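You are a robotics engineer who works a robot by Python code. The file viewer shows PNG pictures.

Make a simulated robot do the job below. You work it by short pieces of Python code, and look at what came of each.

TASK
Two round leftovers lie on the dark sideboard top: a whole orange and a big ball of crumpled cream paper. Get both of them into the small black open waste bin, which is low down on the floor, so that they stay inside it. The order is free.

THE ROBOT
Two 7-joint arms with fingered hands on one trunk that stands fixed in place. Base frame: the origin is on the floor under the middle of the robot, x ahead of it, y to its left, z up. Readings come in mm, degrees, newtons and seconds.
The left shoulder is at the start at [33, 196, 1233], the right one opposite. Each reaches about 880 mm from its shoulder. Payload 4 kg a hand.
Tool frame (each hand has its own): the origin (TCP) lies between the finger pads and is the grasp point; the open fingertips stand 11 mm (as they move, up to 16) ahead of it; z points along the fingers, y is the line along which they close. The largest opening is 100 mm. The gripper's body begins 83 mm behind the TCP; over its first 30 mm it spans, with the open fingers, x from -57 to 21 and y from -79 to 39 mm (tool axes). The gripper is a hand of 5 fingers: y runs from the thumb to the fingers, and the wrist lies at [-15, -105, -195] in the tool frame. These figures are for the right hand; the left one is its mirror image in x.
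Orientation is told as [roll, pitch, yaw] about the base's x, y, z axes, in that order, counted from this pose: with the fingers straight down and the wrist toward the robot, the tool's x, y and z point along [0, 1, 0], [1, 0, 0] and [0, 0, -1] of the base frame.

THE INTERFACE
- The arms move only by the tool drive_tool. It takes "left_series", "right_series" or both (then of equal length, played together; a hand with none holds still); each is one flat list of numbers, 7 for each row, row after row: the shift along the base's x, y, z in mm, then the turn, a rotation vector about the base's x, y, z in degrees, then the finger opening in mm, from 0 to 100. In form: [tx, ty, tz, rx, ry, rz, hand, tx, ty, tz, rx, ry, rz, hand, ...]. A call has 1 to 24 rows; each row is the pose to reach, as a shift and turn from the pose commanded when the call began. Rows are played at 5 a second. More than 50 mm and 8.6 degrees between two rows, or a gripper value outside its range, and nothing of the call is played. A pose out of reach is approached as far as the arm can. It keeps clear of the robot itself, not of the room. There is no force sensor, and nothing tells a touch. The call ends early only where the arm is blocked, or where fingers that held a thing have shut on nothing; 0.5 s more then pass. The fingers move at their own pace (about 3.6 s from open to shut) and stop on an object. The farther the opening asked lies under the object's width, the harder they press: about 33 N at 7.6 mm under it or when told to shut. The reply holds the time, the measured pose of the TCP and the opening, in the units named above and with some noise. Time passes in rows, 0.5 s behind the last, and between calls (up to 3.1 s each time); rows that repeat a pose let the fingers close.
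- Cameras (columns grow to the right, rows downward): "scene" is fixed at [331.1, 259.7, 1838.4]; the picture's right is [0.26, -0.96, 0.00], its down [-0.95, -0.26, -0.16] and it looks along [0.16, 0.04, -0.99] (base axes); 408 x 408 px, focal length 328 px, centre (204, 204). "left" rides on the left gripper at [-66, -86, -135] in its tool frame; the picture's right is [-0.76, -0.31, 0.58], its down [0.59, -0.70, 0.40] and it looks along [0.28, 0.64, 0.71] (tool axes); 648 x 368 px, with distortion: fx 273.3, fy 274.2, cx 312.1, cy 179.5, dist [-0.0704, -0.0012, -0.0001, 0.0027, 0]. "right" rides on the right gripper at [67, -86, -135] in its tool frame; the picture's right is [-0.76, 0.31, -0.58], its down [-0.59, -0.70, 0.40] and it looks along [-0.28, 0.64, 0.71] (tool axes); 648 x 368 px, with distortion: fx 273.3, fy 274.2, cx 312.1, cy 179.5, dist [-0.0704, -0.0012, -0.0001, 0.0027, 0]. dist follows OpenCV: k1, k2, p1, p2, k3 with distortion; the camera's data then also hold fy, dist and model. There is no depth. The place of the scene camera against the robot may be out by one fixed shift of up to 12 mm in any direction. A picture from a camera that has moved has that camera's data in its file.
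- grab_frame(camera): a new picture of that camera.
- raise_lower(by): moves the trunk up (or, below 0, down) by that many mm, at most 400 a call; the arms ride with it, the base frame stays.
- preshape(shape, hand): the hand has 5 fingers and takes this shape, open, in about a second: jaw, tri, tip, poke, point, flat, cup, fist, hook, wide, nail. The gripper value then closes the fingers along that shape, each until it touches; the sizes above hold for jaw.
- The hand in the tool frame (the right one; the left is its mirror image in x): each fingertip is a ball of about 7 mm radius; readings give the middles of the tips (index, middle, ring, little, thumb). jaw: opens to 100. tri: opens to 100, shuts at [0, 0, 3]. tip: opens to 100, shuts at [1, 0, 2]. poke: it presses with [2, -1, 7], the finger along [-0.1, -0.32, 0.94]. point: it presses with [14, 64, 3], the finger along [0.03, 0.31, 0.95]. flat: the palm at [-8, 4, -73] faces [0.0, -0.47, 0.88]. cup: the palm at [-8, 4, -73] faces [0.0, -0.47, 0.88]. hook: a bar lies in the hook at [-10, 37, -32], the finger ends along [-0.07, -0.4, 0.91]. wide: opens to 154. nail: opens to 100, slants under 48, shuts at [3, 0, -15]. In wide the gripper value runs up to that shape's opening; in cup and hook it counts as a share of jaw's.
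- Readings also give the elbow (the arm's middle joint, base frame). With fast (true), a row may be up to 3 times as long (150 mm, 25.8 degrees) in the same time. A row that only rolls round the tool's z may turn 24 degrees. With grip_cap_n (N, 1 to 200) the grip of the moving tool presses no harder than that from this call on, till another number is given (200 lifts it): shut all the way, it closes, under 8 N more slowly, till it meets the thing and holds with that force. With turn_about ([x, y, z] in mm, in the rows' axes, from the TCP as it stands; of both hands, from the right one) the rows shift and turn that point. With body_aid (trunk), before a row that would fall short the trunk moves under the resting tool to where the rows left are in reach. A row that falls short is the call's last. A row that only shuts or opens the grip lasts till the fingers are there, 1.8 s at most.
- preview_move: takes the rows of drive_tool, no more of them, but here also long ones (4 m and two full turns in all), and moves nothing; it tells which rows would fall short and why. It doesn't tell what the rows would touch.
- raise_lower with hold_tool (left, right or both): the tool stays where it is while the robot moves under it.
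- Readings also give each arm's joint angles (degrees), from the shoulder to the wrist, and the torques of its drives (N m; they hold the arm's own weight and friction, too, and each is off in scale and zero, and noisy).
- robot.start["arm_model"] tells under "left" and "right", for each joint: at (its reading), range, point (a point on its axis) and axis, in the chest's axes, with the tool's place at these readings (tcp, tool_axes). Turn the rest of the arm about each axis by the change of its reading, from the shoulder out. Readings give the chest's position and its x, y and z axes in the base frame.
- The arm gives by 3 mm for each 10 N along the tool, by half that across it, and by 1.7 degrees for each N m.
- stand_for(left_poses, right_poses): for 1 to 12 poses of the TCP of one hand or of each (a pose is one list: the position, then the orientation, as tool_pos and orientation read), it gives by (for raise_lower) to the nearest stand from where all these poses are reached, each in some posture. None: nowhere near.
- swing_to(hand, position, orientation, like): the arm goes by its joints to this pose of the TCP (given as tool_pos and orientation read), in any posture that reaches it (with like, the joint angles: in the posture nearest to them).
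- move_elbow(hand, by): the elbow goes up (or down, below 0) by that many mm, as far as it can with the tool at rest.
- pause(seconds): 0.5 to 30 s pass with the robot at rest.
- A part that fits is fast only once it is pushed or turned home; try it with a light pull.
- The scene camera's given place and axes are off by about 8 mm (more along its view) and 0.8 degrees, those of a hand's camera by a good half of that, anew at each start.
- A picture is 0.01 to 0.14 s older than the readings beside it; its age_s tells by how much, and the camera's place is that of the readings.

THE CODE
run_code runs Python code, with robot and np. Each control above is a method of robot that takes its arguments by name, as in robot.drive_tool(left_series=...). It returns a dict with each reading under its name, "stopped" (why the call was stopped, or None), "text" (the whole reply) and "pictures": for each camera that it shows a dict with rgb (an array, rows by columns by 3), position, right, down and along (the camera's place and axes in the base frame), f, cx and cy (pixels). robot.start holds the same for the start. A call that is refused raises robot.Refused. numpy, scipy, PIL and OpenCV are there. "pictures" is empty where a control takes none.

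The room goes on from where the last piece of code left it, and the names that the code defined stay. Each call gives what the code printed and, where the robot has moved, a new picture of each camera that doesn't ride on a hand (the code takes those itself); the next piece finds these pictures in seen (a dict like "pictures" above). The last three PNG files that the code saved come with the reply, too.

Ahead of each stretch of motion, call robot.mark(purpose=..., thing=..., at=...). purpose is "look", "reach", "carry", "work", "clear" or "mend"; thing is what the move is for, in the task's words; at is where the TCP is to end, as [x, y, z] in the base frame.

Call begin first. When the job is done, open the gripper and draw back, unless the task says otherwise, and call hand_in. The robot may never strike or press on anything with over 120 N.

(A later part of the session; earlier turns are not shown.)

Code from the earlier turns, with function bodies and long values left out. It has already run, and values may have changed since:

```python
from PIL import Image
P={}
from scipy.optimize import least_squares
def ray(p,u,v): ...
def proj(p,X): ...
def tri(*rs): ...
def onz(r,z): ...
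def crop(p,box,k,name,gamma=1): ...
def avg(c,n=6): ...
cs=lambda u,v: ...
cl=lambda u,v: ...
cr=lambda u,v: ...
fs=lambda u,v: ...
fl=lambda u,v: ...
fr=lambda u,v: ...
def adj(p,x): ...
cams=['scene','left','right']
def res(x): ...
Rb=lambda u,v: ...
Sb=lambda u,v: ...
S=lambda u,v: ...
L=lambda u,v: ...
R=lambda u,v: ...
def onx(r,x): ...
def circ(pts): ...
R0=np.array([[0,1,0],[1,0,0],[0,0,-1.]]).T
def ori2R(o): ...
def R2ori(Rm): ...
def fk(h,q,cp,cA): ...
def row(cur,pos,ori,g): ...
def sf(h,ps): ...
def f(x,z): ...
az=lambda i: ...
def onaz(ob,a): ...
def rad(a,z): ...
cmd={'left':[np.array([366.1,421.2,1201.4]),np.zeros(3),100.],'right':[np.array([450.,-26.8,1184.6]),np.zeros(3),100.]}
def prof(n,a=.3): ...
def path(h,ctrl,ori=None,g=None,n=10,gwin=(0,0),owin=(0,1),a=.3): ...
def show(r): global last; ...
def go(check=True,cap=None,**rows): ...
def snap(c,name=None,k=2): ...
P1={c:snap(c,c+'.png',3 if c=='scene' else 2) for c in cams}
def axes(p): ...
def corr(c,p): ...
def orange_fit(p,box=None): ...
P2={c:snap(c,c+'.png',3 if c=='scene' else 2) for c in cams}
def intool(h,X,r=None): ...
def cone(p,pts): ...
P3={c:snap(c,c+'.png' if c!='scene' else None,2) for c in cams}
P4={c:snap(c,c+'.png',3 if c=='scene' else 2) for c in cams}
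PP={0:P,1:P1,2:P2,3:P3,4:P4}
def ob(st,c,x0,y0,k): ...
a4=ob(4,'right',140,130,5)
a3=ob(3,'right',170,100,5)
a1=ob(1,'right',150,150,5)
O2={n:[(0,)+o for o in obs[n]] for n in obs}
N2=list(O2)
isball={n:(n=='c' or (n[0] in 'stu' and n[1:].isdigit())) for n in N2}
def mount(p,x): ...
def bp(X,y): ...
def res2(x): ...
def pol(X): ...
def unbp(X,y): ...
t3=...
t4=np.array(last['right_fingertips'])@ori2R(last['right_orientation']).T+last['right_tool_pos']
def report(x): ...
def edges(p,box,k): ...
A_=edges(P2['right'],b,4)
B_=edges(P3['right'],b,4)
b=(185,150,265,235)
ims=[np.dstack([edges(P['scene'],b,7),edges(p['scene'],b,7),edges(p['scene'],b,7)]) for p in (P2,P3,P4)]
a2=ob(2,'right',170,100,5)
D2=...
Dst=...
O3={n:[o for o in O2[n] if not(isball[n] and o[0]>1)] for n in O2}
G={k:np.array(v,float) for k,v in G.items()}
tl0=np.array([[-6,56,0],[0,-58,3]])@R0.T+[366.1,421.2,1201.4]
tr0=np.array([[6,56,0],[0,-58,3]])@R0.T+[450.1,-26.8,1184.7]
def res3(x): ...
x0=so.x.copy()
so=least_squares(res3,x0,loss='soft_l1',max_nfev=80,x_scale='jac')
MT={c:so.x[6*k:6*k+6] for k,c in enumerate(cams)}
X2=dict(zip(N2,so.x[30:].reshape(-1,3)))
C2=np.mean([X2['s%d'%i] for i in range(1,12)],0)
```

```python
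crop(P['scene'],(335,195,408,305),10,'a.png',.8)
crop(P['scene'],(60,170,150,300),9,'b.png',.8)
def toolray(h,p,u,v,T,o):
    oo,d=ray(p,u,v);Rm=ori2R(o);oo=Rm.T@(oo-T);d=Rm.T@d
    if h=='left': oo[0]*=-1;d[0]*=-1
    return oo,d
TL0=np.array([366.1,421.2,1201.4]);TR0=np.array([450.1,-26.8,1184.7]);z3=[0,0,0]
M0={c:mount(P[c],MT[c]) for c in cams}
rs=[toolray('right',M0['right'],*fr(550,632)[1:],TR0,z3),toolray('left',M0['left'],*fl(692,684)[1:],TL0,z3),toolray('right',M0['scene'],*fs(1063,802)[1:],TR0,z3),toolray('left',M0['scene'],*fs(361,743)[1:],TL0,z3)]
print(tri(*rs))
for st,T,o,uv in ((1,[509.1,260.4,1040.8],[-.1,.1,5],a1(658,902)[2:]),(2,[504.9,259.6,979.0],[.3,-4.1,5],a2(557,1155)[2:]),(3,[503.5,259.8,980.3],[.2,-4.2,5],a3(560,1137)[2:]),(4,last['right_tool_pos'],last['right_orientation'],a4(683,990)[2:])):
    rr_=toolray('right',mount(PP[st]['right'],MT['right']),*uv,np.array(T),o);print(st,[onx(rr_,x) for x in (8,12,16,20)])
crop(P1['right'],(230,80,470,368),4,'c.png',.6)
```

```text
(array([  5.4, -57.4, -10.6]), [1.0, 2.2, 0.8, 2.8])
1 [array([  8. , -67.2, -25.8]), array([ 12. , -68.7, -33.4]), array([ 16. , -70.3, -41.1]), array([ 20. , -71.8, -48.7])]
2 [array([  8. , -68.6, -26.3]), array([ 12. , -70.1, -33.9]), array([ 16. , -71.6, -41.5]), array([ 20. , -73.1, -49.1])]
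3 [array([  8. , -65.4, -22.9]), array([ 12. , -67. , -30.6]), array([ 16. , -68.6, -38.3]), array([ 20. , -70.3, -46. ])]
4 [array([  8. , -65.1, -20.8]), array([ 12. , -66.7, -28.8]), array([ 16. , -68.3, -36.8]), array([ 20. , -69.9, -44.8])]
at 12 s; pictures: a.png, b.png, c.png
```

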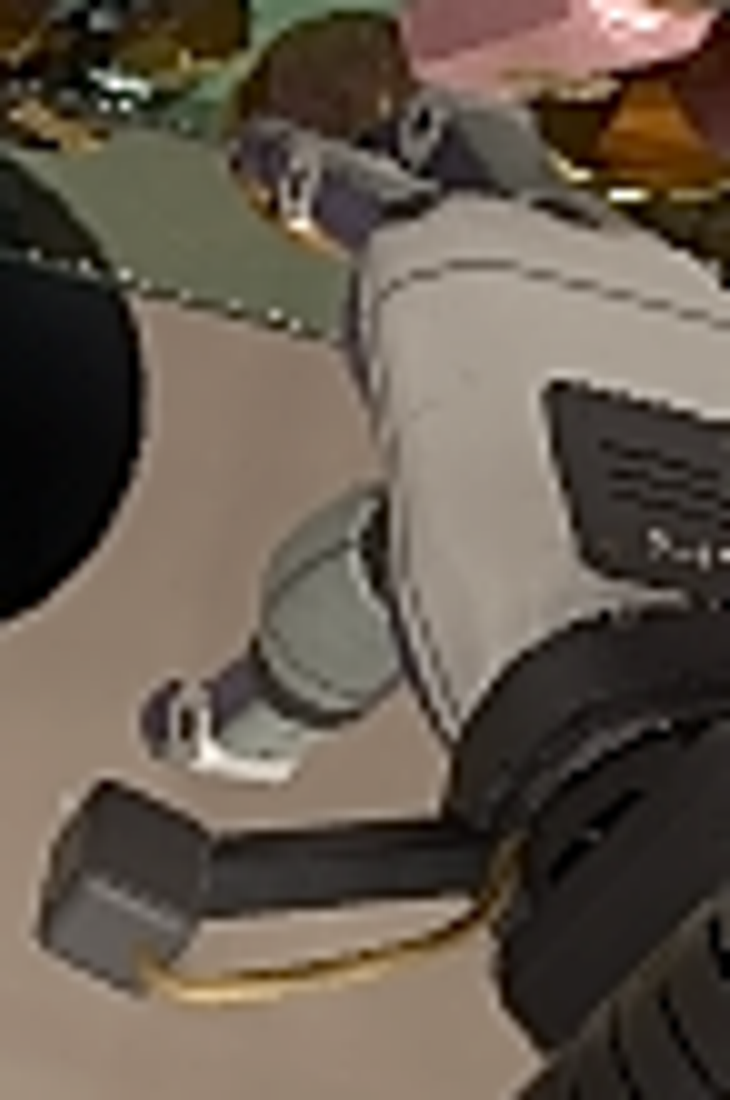

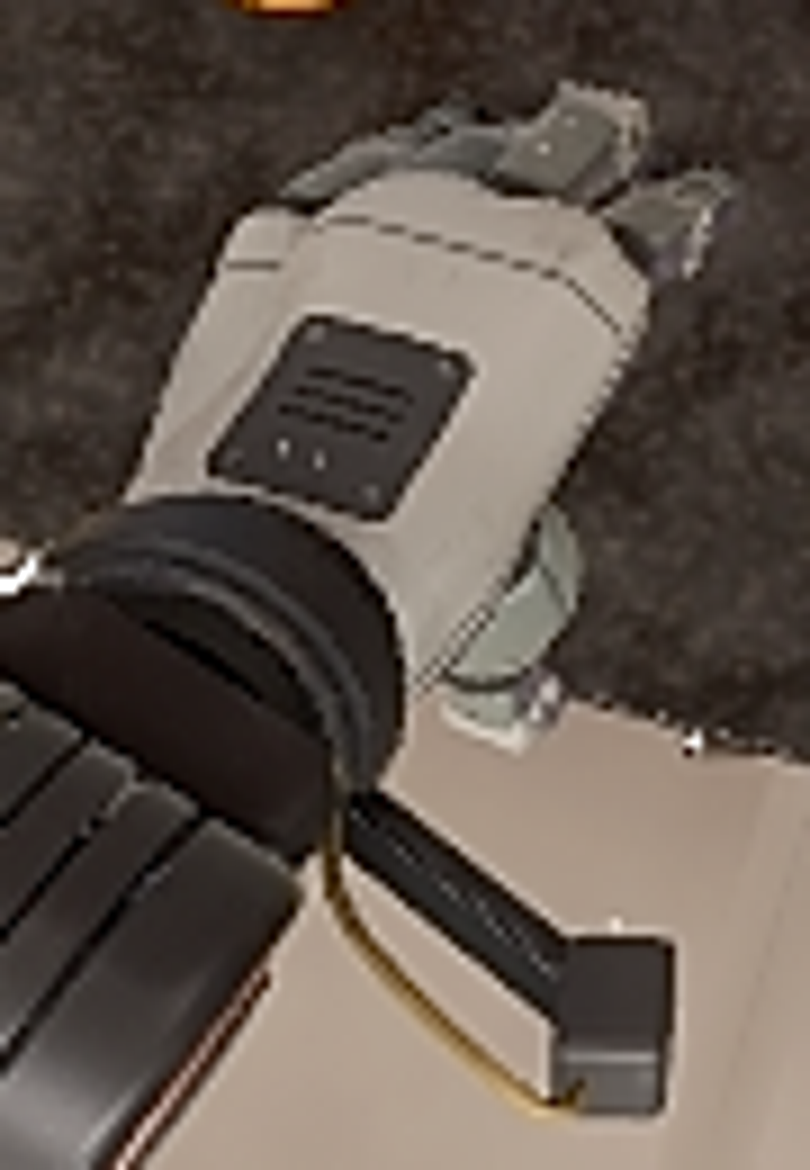

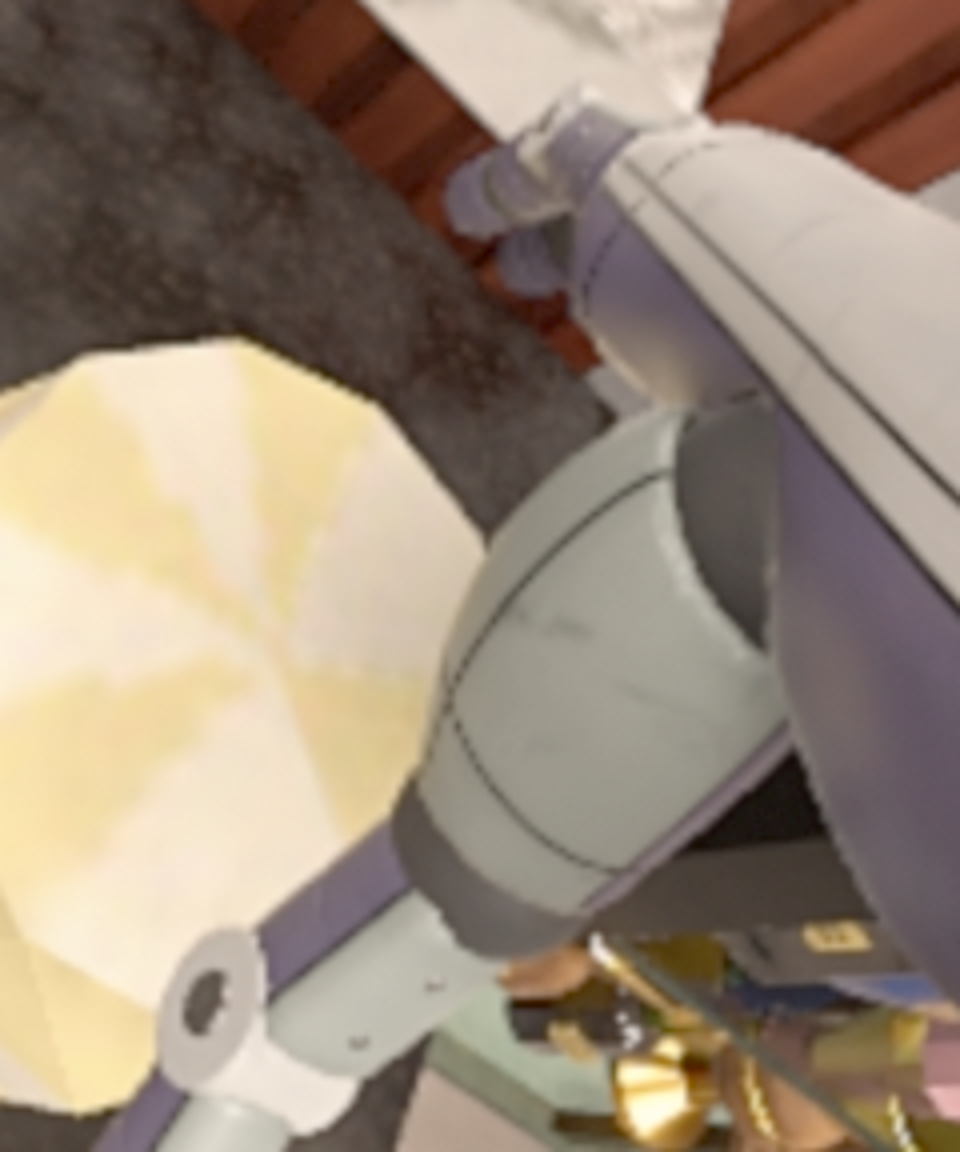

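```python
cmd['right']=[np.array([499.6,251.3,1017.3]),np.array([0.1,-3.9,5.]),0.]
cmd['left']=[np.array([510.3,636.6,954.1]),np.array([0.1,0,14.6]),0.]
robot.mark(purpose='mend',thing='ball of crumpled cream paper',at=[505,259,995])
mv=path('right',[[504.6,259,1012],[504.6,259,995]],[0,2,5],g=148,n=4,owin=(0,.7))
sh=mv[-1].copy();sh[6]=0
rr=np.vstack([[0,0,0,0,0,0,148],mv,sh,sh,sh])
go(right=rr,cap=9)
P5={c:snap(c,c+'.png' if c!='left' else None,3 if c=='scene' else 2) for c in cams}
```

```text
stopped: None t 15.6
left [510.2, 636.5, 954.3] [0.1, 0.0, 14.6] gap 61.9 elbow [135.3, 521.9, 1286.6] 
  q [-45.5, 107.8, 14.1, 71.2, 116.3, -24.9, -1.7] tau [10.43, 13.17, 8.38, -3.58, -0.08, 0.96, -0.12] 
  tips [[-7.2, 41.9, 4.3], [10.8, 38.5, 3.6], [26.7, 35.3, -0.1], [43.0, 36.4, -14.8], [0.9, -36.8, 3.0]]
right [505.5, 259.2, 996.4] [-0.1, 2.1, 4.9] gap 138.6 elbow [350.2, -77.1, 1185.2] 
  q [83.9, -14.9, -86.8, 71.0, 45.9, -86.6, 80.8] tau [17.51, -2.0, 6.77, 0.21, -0.48, 0.32, 0.07] 
  tips [[6.6, 77.3, -14.0], [-10.7, 77.7, -12.1], [-27.5, 76.2, -12.4], [-43.7, 66.8, -32.9], [0.2, -78.2, -9.5]]
chest [14.0, 1.2, 1233.5] [0.999, 0.0001, -0.0441] [-431.0, 316.0]
at 16 s; pictures: scene, scene.png, right.png
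```

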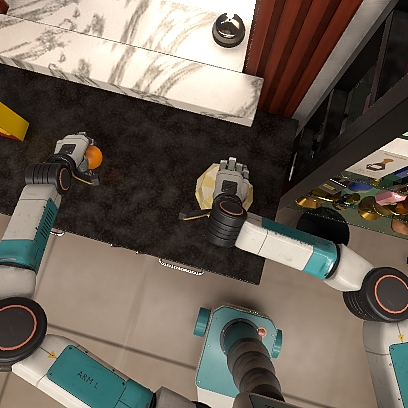

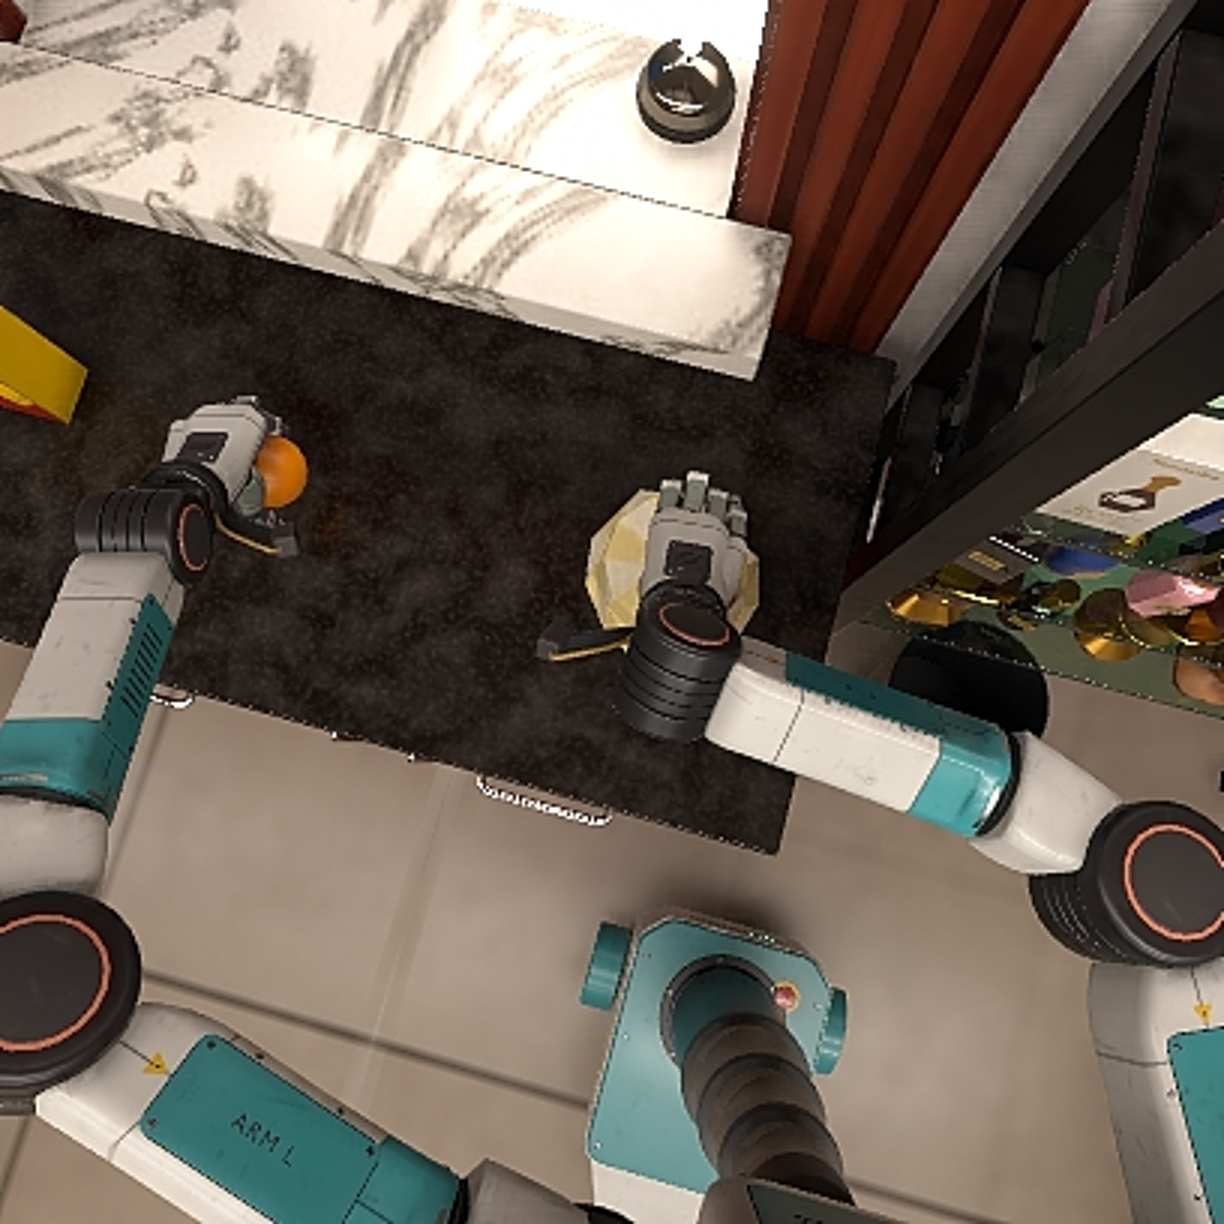

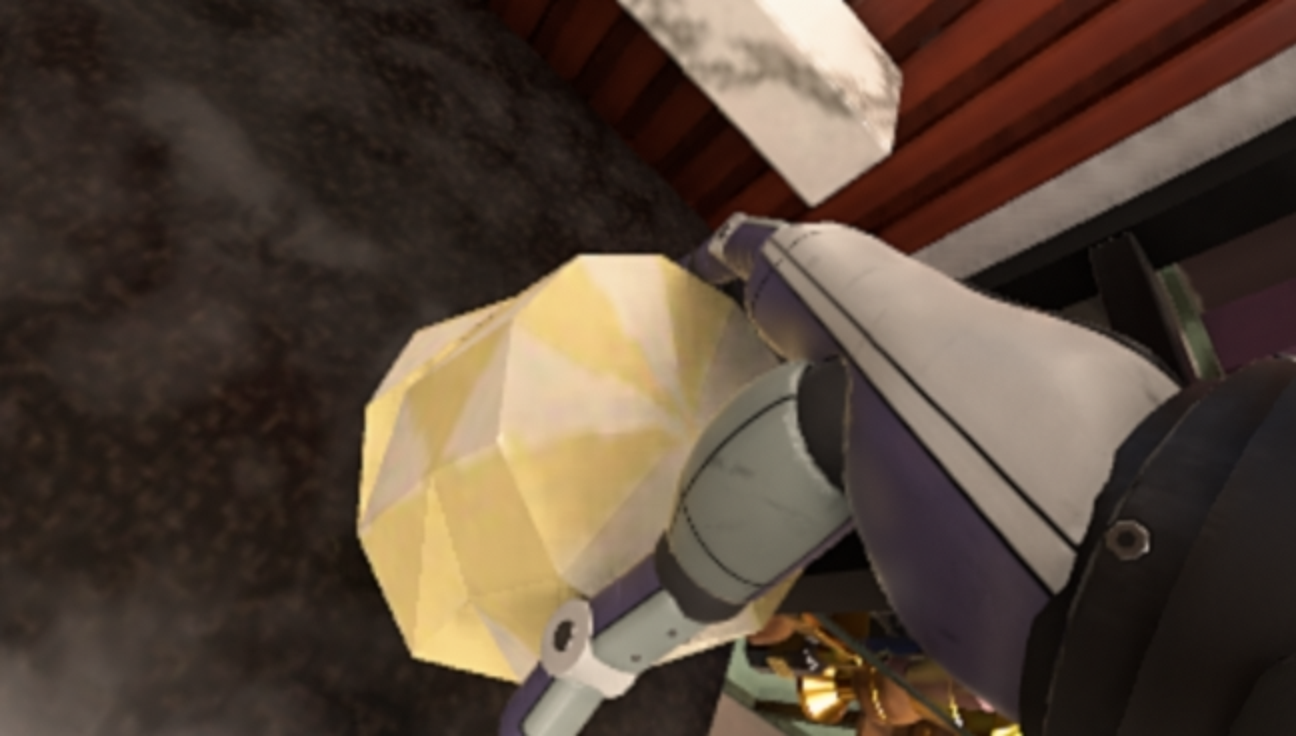

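```python
p=mount(P5['right'],MT['right'])
for n,uv in dict(c=(688,424),s11=(578,255),s1=(663,255),s10=(513,322),s9=(499,441),s8=(557,573),u8=(412,656),u9=(358,530),u10=(366,405),u11=(416,331)).items():
    X=onz(ray(p,*fr(*uv)[1:]),X2[n][2]);print(n,(X-X2[n])[:2],intool('right',X))
rr_=toolray('right',p,*fr(563,635)[1:],np.array(last['right_tool_pos']),last['right_orientation']);print([onx(rr_,x) for x in (6,8,10)])
for h,T,uv in (('right',TR0,(550,632)),('left',TL0,(692,684))):
    rr_=toolray(h,M0[h],*fr(*uv)[1:],T,z3);print([onx(rr_,x) for x in (6,8,10)])
crop(P5['right'],(170,100,440,368),5,'a.png',1.5)
```

```text
c [ 5.4 -1.5] [ -6.2   6.3 -22.8]
s11 [ 5.6 -1.3] [ 48.5  33.2 -22.6]
s1 [ 5.9 -2.4] [ 24.1  58.  -24.6]
s10 [ 5.3 -1.9] [ 53.6  -1.5 -21.7]
s9 [ 7.1 -0.6] [ 40.9 -31.4 -20.4]
s8 [7.3 1.1] [ 13.9 -50.8 -19.8]
u8 [ 6.5 -0.1] [ 12.6 -70.5  67.6]
u9 [7.2 0.6] [ 49.1 -42.3  76.9]
u10 [6.6 0.2] [72.8 -5.7 66.8]
u11 [ 4.7 -1. ] [75.6 37.1 74.4]
[array([  6. , -61.6, -18.1]), array([  8. , -62.6, -22. ]), array([ 10. , -63.5, -26. ])]
[array([  6. , -58.6, -11.4]), array([  8. , -59.6, -15.6]), array([ 10. , -60.6, -19.7])]
[array([  6. , -59.5, -15.5]), array([  8. , -60.1, -19.3]), array([ 10. , -60.8, -23. ])]
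at 16 s; pictures: a.png
```

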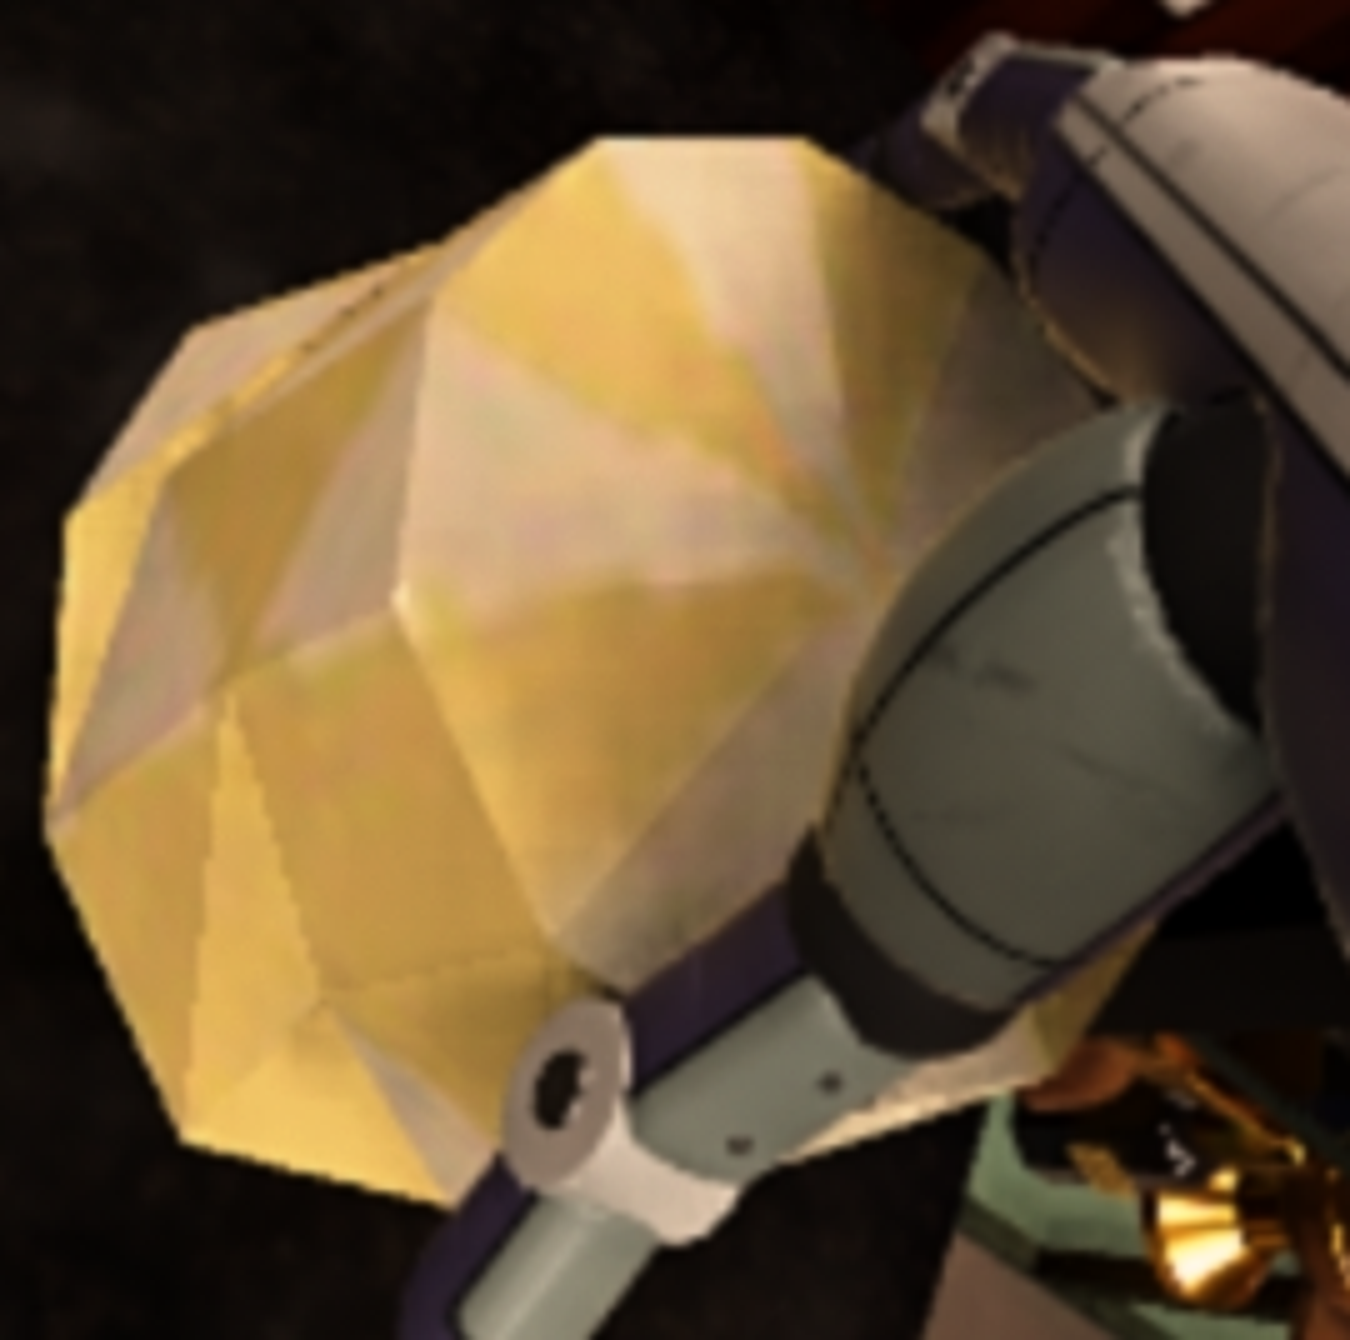

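```python
robot.mark(purpose='mend',thing='ball of crumpled cream paper',at=[505,259,995])
go(right=[[0,0,0,0,0,0,0]]*4,cap=30)
P6={c:snap(c,c+'.png' if c=='right' else None,2) for c in cams}
```

```text
stopped: None t 16.7
left [510.3, 636.5, 954.3] [0.1, 0.0, 14.6] gap 61.5 elbow [135.3, 521.9, 1286.6] 
  q [-45.5, 107.8, 14.1, 71.2, 116.3, -24.9, -1.7] tau [10.19, 13.24, 8.4, -3.51, -0.06, 0.99, -0.13] 
  tips [[-5.8, 41.9, 3.9], [10.8, 38.5, 3.6], [26.7, 35.3, -0.1], [43.0, 36.4, -14.8], [0.9, -36.8, 3.0]]
right [505.5, 259.2, 996.2] [-0.1, 2.1, 4.9] gap 137.9 elbow [352.5, -77.3, 1185.3] 
  q [83.9, -14.9, -86.8, 71.0, 45.9, -86.6, 80.8] tau [17.85, -1.18, 6.73, 0.73, -0.47, 0.33, 0.1] 
  tips [[6.1, 75.0, -13.5], [-10.5, 77.0, -8.8], [-27.5, 76.2, -12.4], [-43.4, 65.8, -30.1], [-0.9, -76.0, -7.8]]
chest [14.0, 1.2, 1233.5] [0.999, 0.0001, -0.0441] [-431.0, 316.0]
at 17 s; pictures: scene, right.png
```

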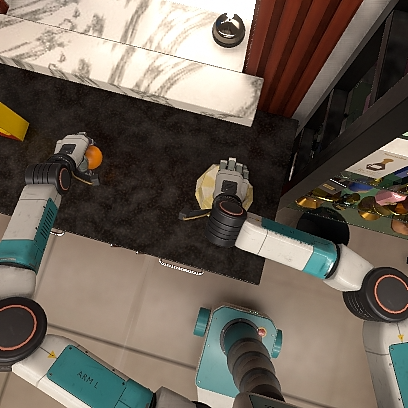

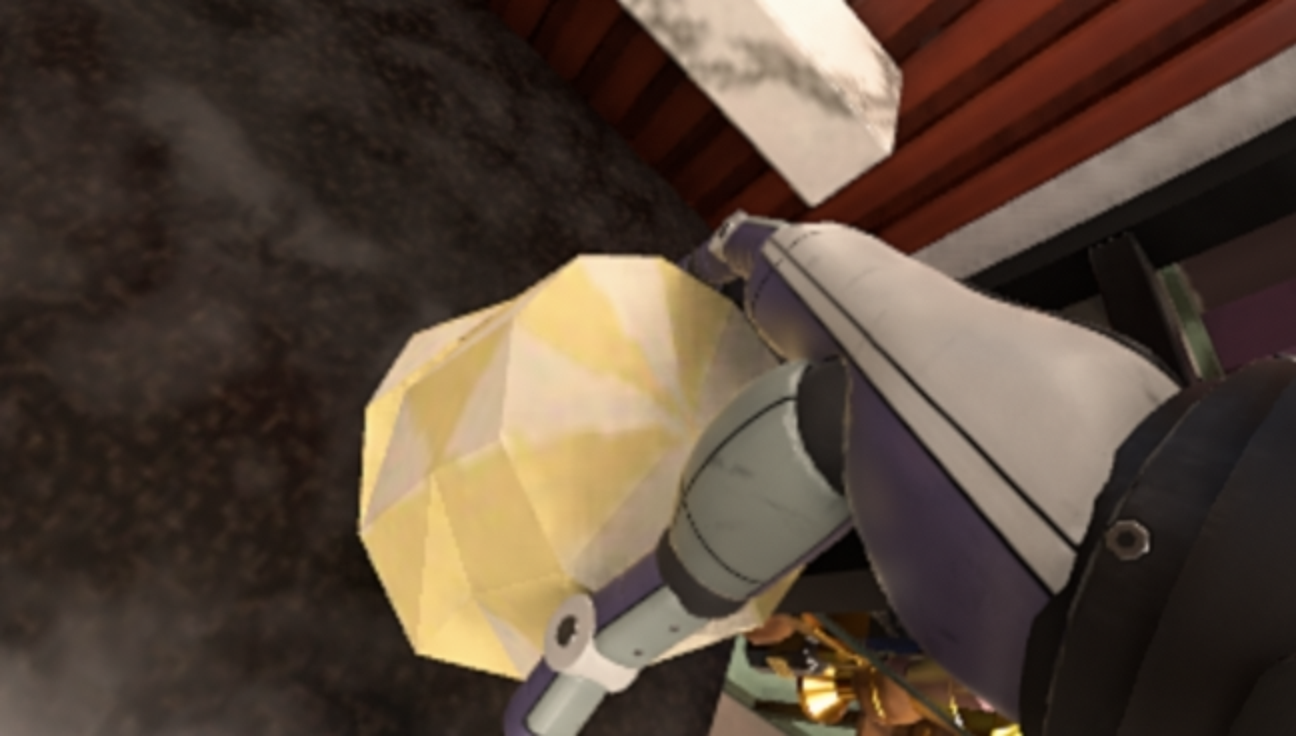

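```python
r=robot.pause(seconds=1.0);show(r)
P7={c:snap(c) for c in cams}
b=(170,90,450,368)
A_=edges(P5['right'],b,3);B_=edges(P6['right'],b,3);C_=edges(P7['right'],b,3)
Image.fromarray(np.hstack([np.dstack([A_,B_,B_]),np.dstack([B_,C_,C_])])).save('a.png')
```

```text
stopped: None t 17.7
left [510.2, 636.5, 954.3] [0.1, 0.0, 14.6] gap 61.4 elbow [135.3, 521.9, 1286.6] 
  q [-45.5, 107.8, 14.1, 71.2, 116.3, -24.9, -1.7] tau [10.31, 13.3, 8.17, -3.53, -0.04, 0.96, -0.12] 
  tips [[-5.8, 41.9, 3.9], [10.8, 38.5, 3.6], [26.7, 35.3, -0.1], [43.0, 36.4, -14.8], [0.9, -36.8, 3.0]]
right [505.6, 259.2, 996.3] [0.0, 1.9, 5.0] gap 137.3 elbow [355.5, -77.7, 1183.6] 
  q [83.9, -14.9, -86.8, 71.1, 45.8, -86.6, 80.9] tau [17.43, -1.47, 6.63, 0.38, -0.38, 0.27, 0.07] 
  tips [[6.8, 74.6, -13.5], [-10.6, 76.1, -9.3], [-27.5, 76.2, -12.4], [-43.4, 65.8, -30.1], [-0.9, -76.0, -7.8]]
chest [14.0, 1.2, 1233.5] [0.999, 0.0001, -0.0441] [-431.0, 316.0]
at 18 s; pictures: scene, a.png
```

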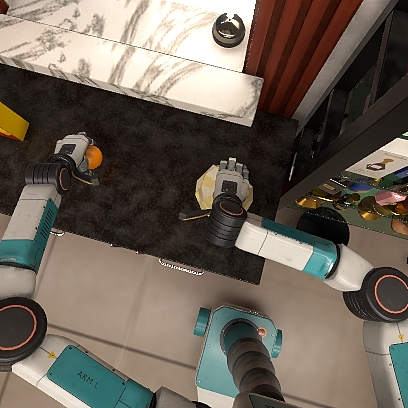

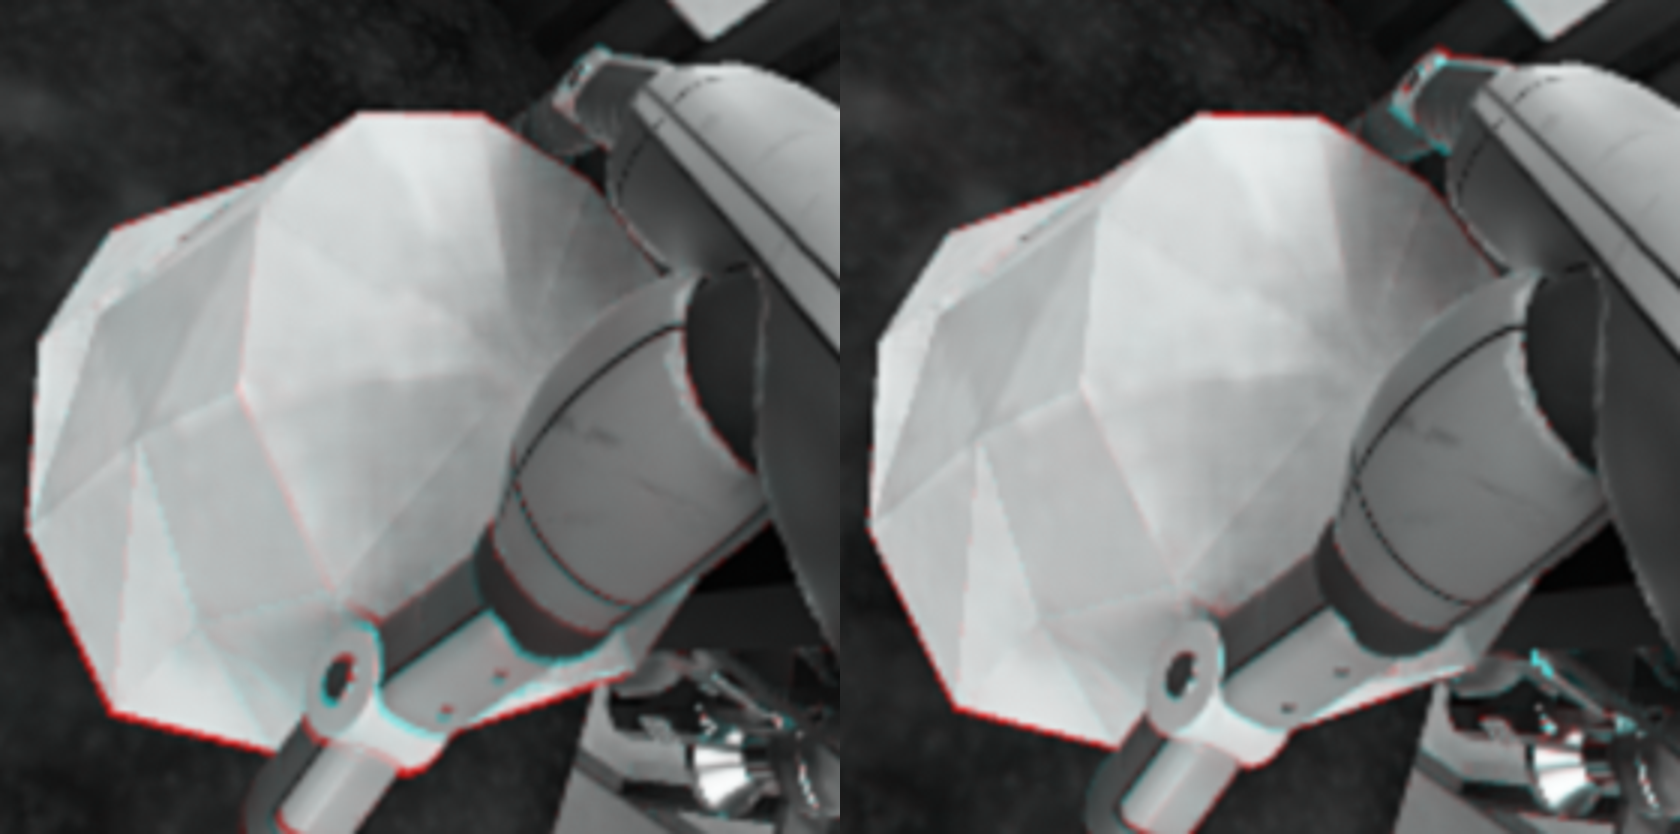

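```python
robot.mark(purpose='carry',thing='ball of crumpled cream paper',at=[505,259,1020])
try: go(right=path('right',[[504.6,259,1020]],n=6))
except RuntimeError as e: print('stop')
P8={c:snap(c,c+'.png' if c=='right' else None,2) for c in cams}
A_=edges(P7['right'],b,3);B_=edges(P8['right'],b,3)
Image.fromarray(np.dstack([A_,B_,B_])).save('a.png')
```

```text
stopped: stopped in row 6 (right hand): the held thing left the tool; the commanded pose is now the measured one t 19.3
left [510.3, 636.6, 954.2] [0.1, 0.0, 14.6] gap 61.4 elbow [135.3, 521.9, 1286.6] 
  q [-45.5, 107.8, 14.1, 71.2, 116.3, -24.9, -1.7] tau [10.3, 13.26, 8.22, -3.53, -0.07, 0.98, -0.15] 
  tips [[-5.8, 41.9, 3.9], [10.8, 38.5, 3.6], [26.7, 35.3, -0.1], [43.0, 36.4, -14.8], [0.9, -36.8, 3.0]]
right [505.8, 258.6, 1020.5] [-0.1, 2.1, 5.0] gap 122.2 elbow [353.5, -77.1, 1199.8] 
  q [85.8, -15.0, -84.6, 71.3, 47.1, -88.5, 79.7] tau [18.69, -1.65, 7.1, 0.41, -0.66, 0.41, 0.1] 
  tips [[6.0, 64.8, -4.5], [-11.4, 67.7, -1.7], [-26.6, 69.7, -5.8], [-42.7, 58.9, -25.4], [0.0, -69.5, -1.1]]
chest [14.1, 1.3, 1233.5] [0.999, 0.0001, -0.0442] [-431.0, 316.0]
stop
at 20 s; pictures: scene, right.png, a.png
```

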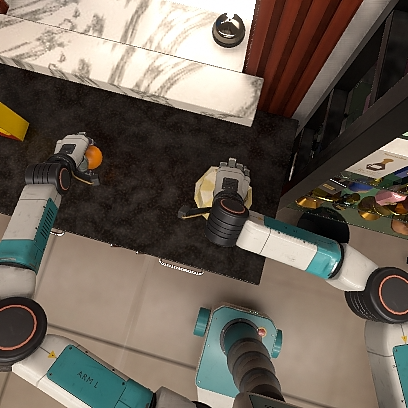

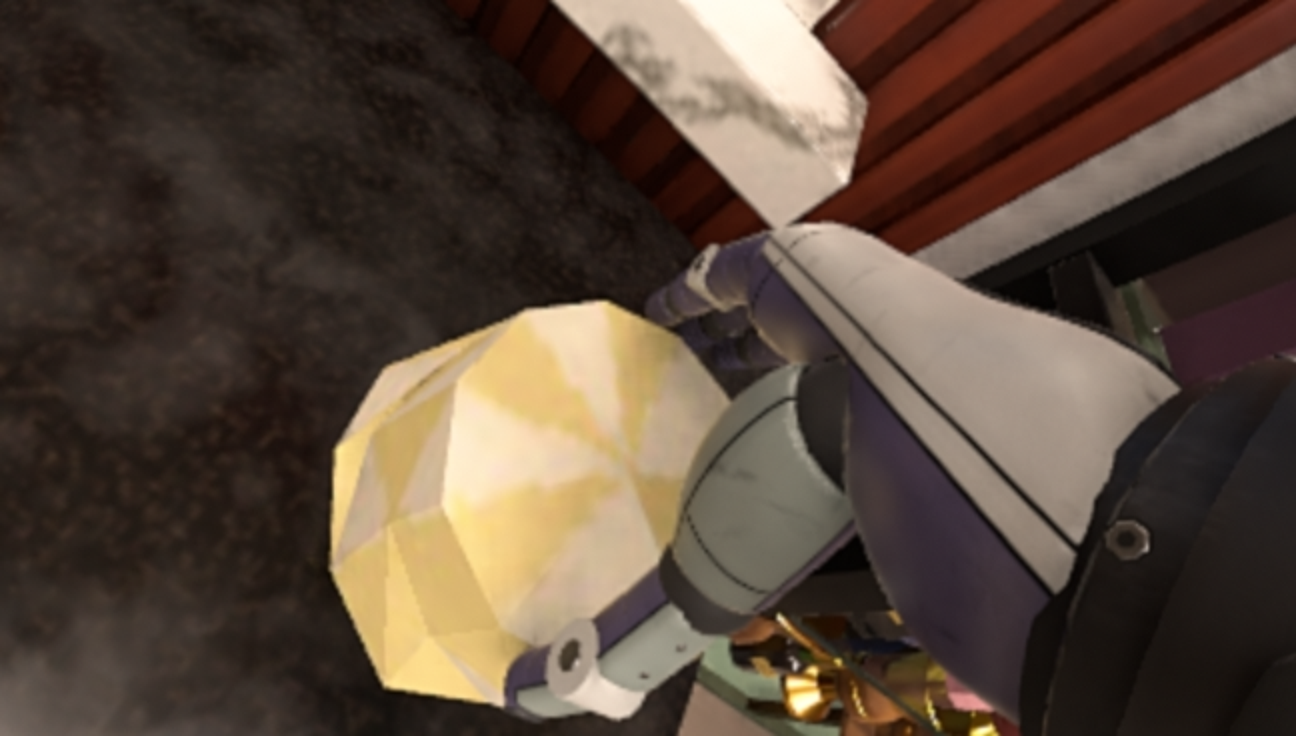

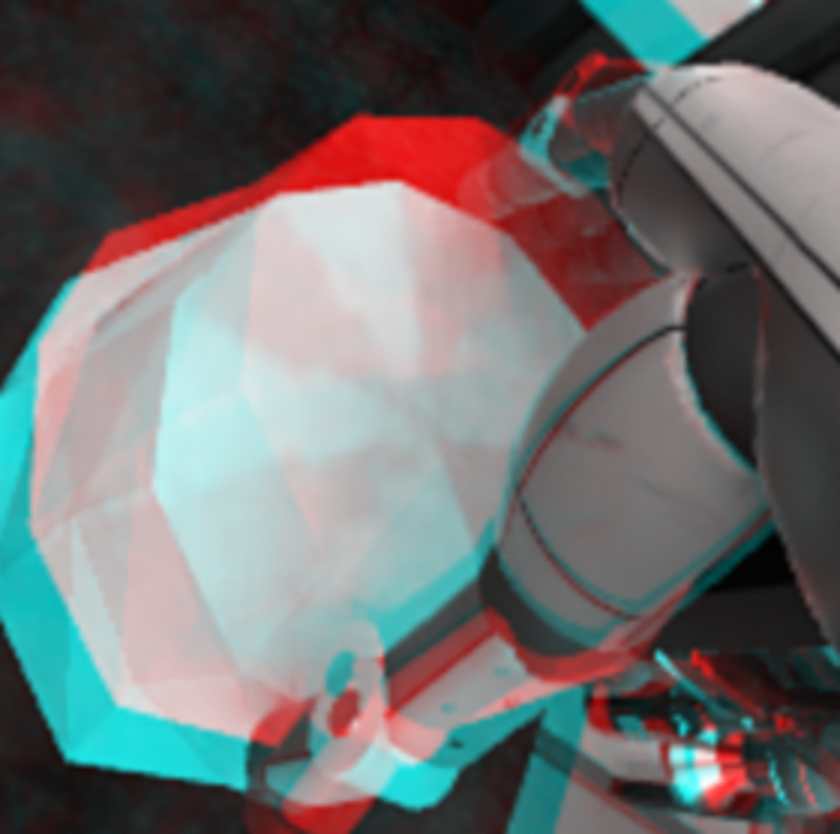

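```python
P9={c:snap(c) for c in cams}
crop(P9['right'],(150,120,420,368),5,'a.png',1.5)
p=mount(P8['right'],MT['right'])
for n,uv in dict(c=(625,468),s11=(527,308),s1=(608,300),s2=(681,336),s10=(456,380),s9=(443,502),s8=(497,618),u8=(384,688),u9=(330,566),u10=(334,445),u11=(383,367)).items():
    X=onz(ray(p,*fr(*uv)[1:]),X2[n][2]);print(n,(X-X2[n])[:2],intool('right',X))
rr_=toolray('right',p,*fr(569,656)[1:],np.array(last['right_tool_pos']),last['right_orientation']);print([onx(rr_,x) for x in (6,8,10)])
cmd['right']=[np.array([505.5,258.7,1020.2]),np.array([0,2.,5.]),0.]
for y in (-15,-20,-25,-30,-40):
    print(y,robot.preview_move(right_series=row(cmd['right'],[510,258,1000],[0,3,y],123))['text'][:200])
```

```text
c [-6.9 -0.9] [-3.9 -5.2  1.7]
s11 [-5.2 -1.8] [49.6 23.1  1.8]
s1 [-5.6 -1.1] [27.  47.4 -0.1]
s2 [-4.9 -0.6] [-6.5 58.3  0.9]
s10 [-6.8 -1.8] [ 55.3 -12.9   2.8]
s9 [-5.7 -2.7] [ 40.7 -43.7   4.2]
s8 [-4.3 -0.7] [ 13.9 -61.7   4.7]
u8 [-6.2 -4.6] [ 10.  -82.9  92.1]
u9 [-5.7 -1.9] [ 48.5 -54.6 101.5]
u10 [-6.3 -0.7] [ 73.7 -18.   91.4]
u11 [-7.9 -0.5] [77.7 25.3 99. ]
[array([  6. , -67.6, -23.9]), array([  8. , -68.4, -27.6]), array([ 10. , -69.2, -31.4])]
-15 every row is in reach
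right fingertips at the last pose, as now bent (base frame): [[571.0, 248.0, 1000.0], [570.0, 231.0, 997.0], [566.0, 215.0, 1001.0], [556.0, 201.0, 1020.0], [444.0, 276.0, 1006.0
-20 every row is in reach
right fingertips at the last pose, as now bent (base frame): [[570.0, 243.0, 1000.0], [567.0, 226.0, 997.0], [562.0, 211.0, 1001.0], [551.0, 198.0, 1020.0], [446.0, 281.0, 1006.0
-25 right hand would fall short: row 1 (row 1: joint 2 at its end (1 is at the shoulder); short by 3.0 mm and 4.0 degrees; no clear posture reaches the last pose from here; it does with the tool turned by
-30 right hand would fall short: row 1 (row 1: joint 2 at its end (1 is at the shoulder); short by 6.0 mm and 9.0 degrees; no clear posture reaches the last pose from here; it does with the tool turned by
-40 right hand would fall short: row 1 (row 1: joint 2 at its end (1 is at the shoulder); short by 9.0 mm and 18.0 degrees; no clear posture reaches the last pose from here; it does with the tool turned b
at 20 s; pictures: scene, a.png
```

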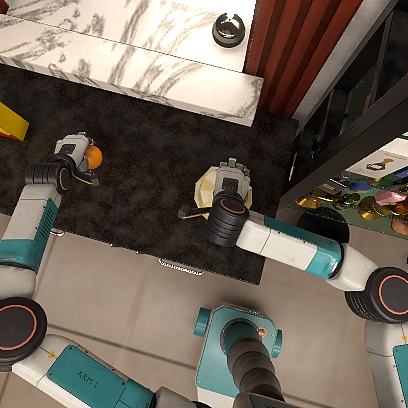

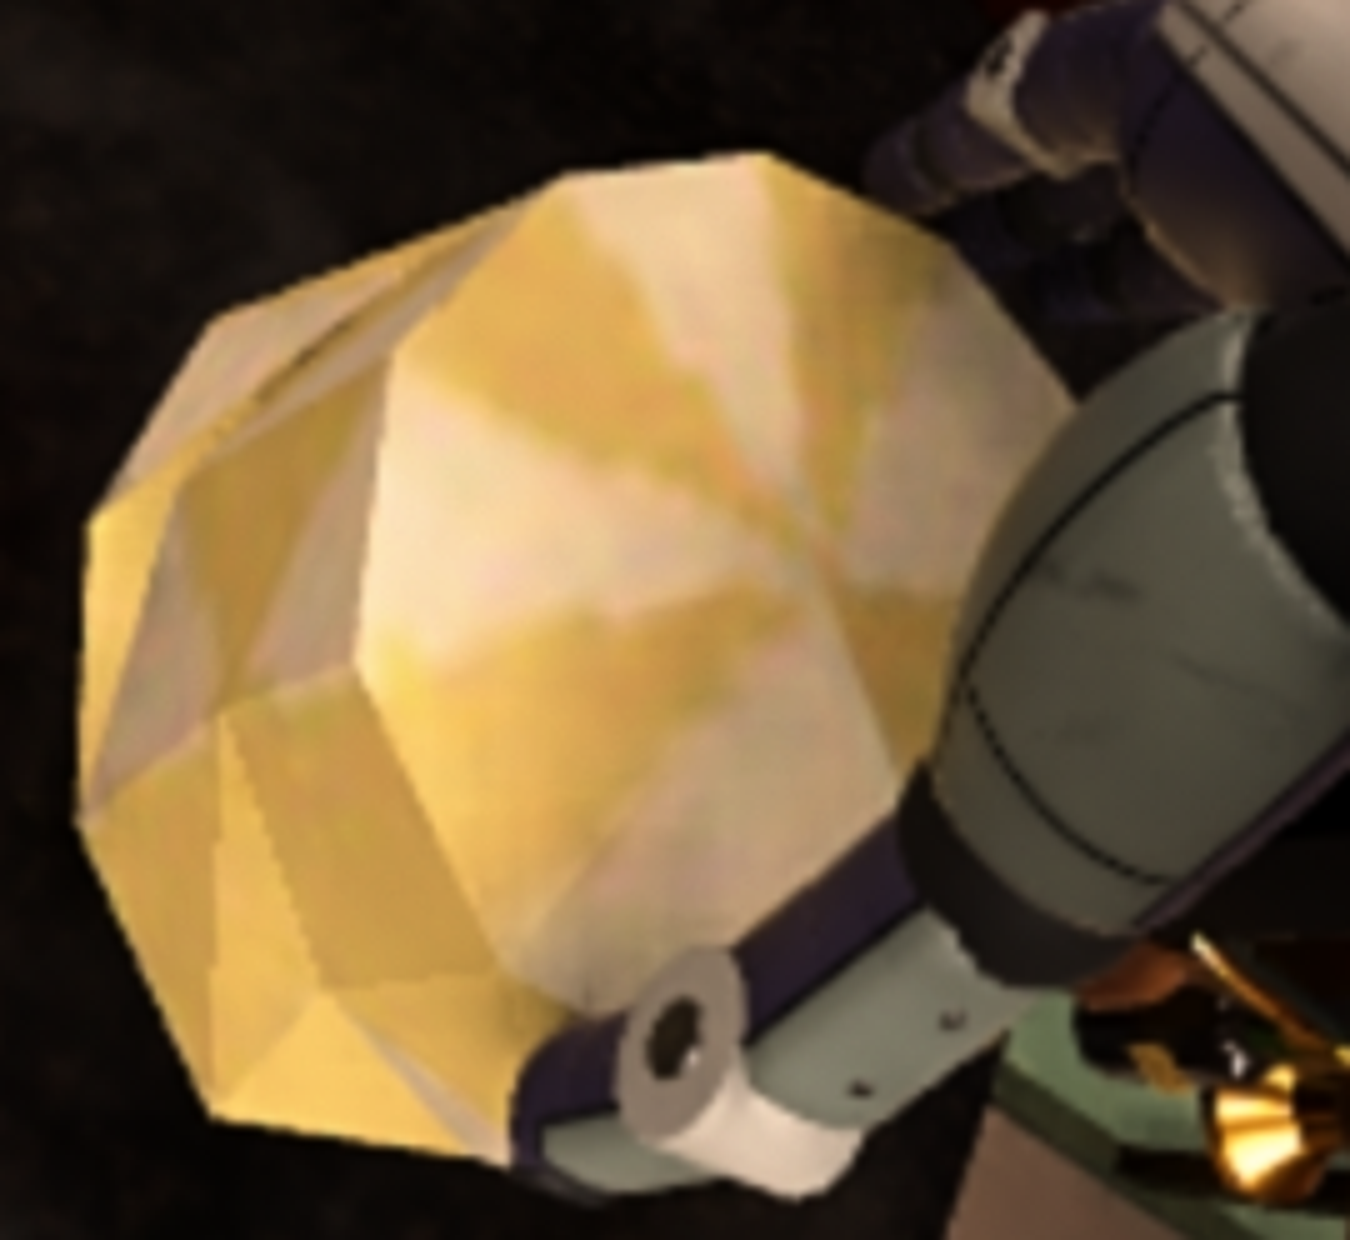

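```python
robot.mark(purpose='mend',thing='ball of crumpled cream paper',at=[502,256,996])
c0=cmd['right']
seq=[([505.3,258.6,1024],4),([504.6,258.1,1027],-1),([503.6,257.4,1028],-8),([502.6,256.7,1027],-15),([502,256.3,1024],-18),([502,256.3,1016],-18),([502,256.3,1007],-18),([502,256.3,999],-18),([502,256.3,995.5],-18)]
rr=[row(c0,p_,[0,2,y],125) for p_,y in seq]
sh=rr[-1][:6]+[0]
go(right=rr+[sh]*4,cap=16)
P10={c:snap(c) for c in cams}
crop(P10['right'],(170,100,440,368),5,'a.png',1.5)
crop(P10['scene'],(170,145,270,245),10,'b.png',1)
```

```text
stopped: None t 23.4
left [510.5, 638.2, 954.7] [0.1, 0.0, 14.6] gap 61.5 elbow [135.3, 521.0, 1285.4] 
  q [-45.4, 107.8, 14.0, 71.2, 116.3, -25.0, -1.7] tau [9.96, 13.38, 8.27, -3.36, -0.09, 1.0, -0.11] 
  tips [[-5.8, 41.9, 3.9], [10.8, 38.5, 3.6], [26.7, 35.3, -0.1], [43.0, 36.4, -14.8], [0.9, -36.8, 3.0]]
right [501.1, 253.9, 998.0] [0.1, 2.2, -17.9] gap 118.9 elbow [338.6, -39.7, 1197.7] 
  q [85.3, -21.8, -87.8, 61.8, 47.6, -97.3, 98.8] tau [15.99, -0.73, 5.28, 0.08, -0.28, 0.13, 0.05] 
  tips [[6.8, 63.6, -5.8], [-11.3, 65.3, -2.4], [-25.8, 62.7, -2.6], [-43.2, 59.0, -24.3], [0.3, -64.7, -0.7]]
chest [13.6, 1.0, 1233.2] [0.999, 0.0001, -0.0439] [-431.0, 316.0]
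at 23 s; pictures: scene, a.png, b.png
```

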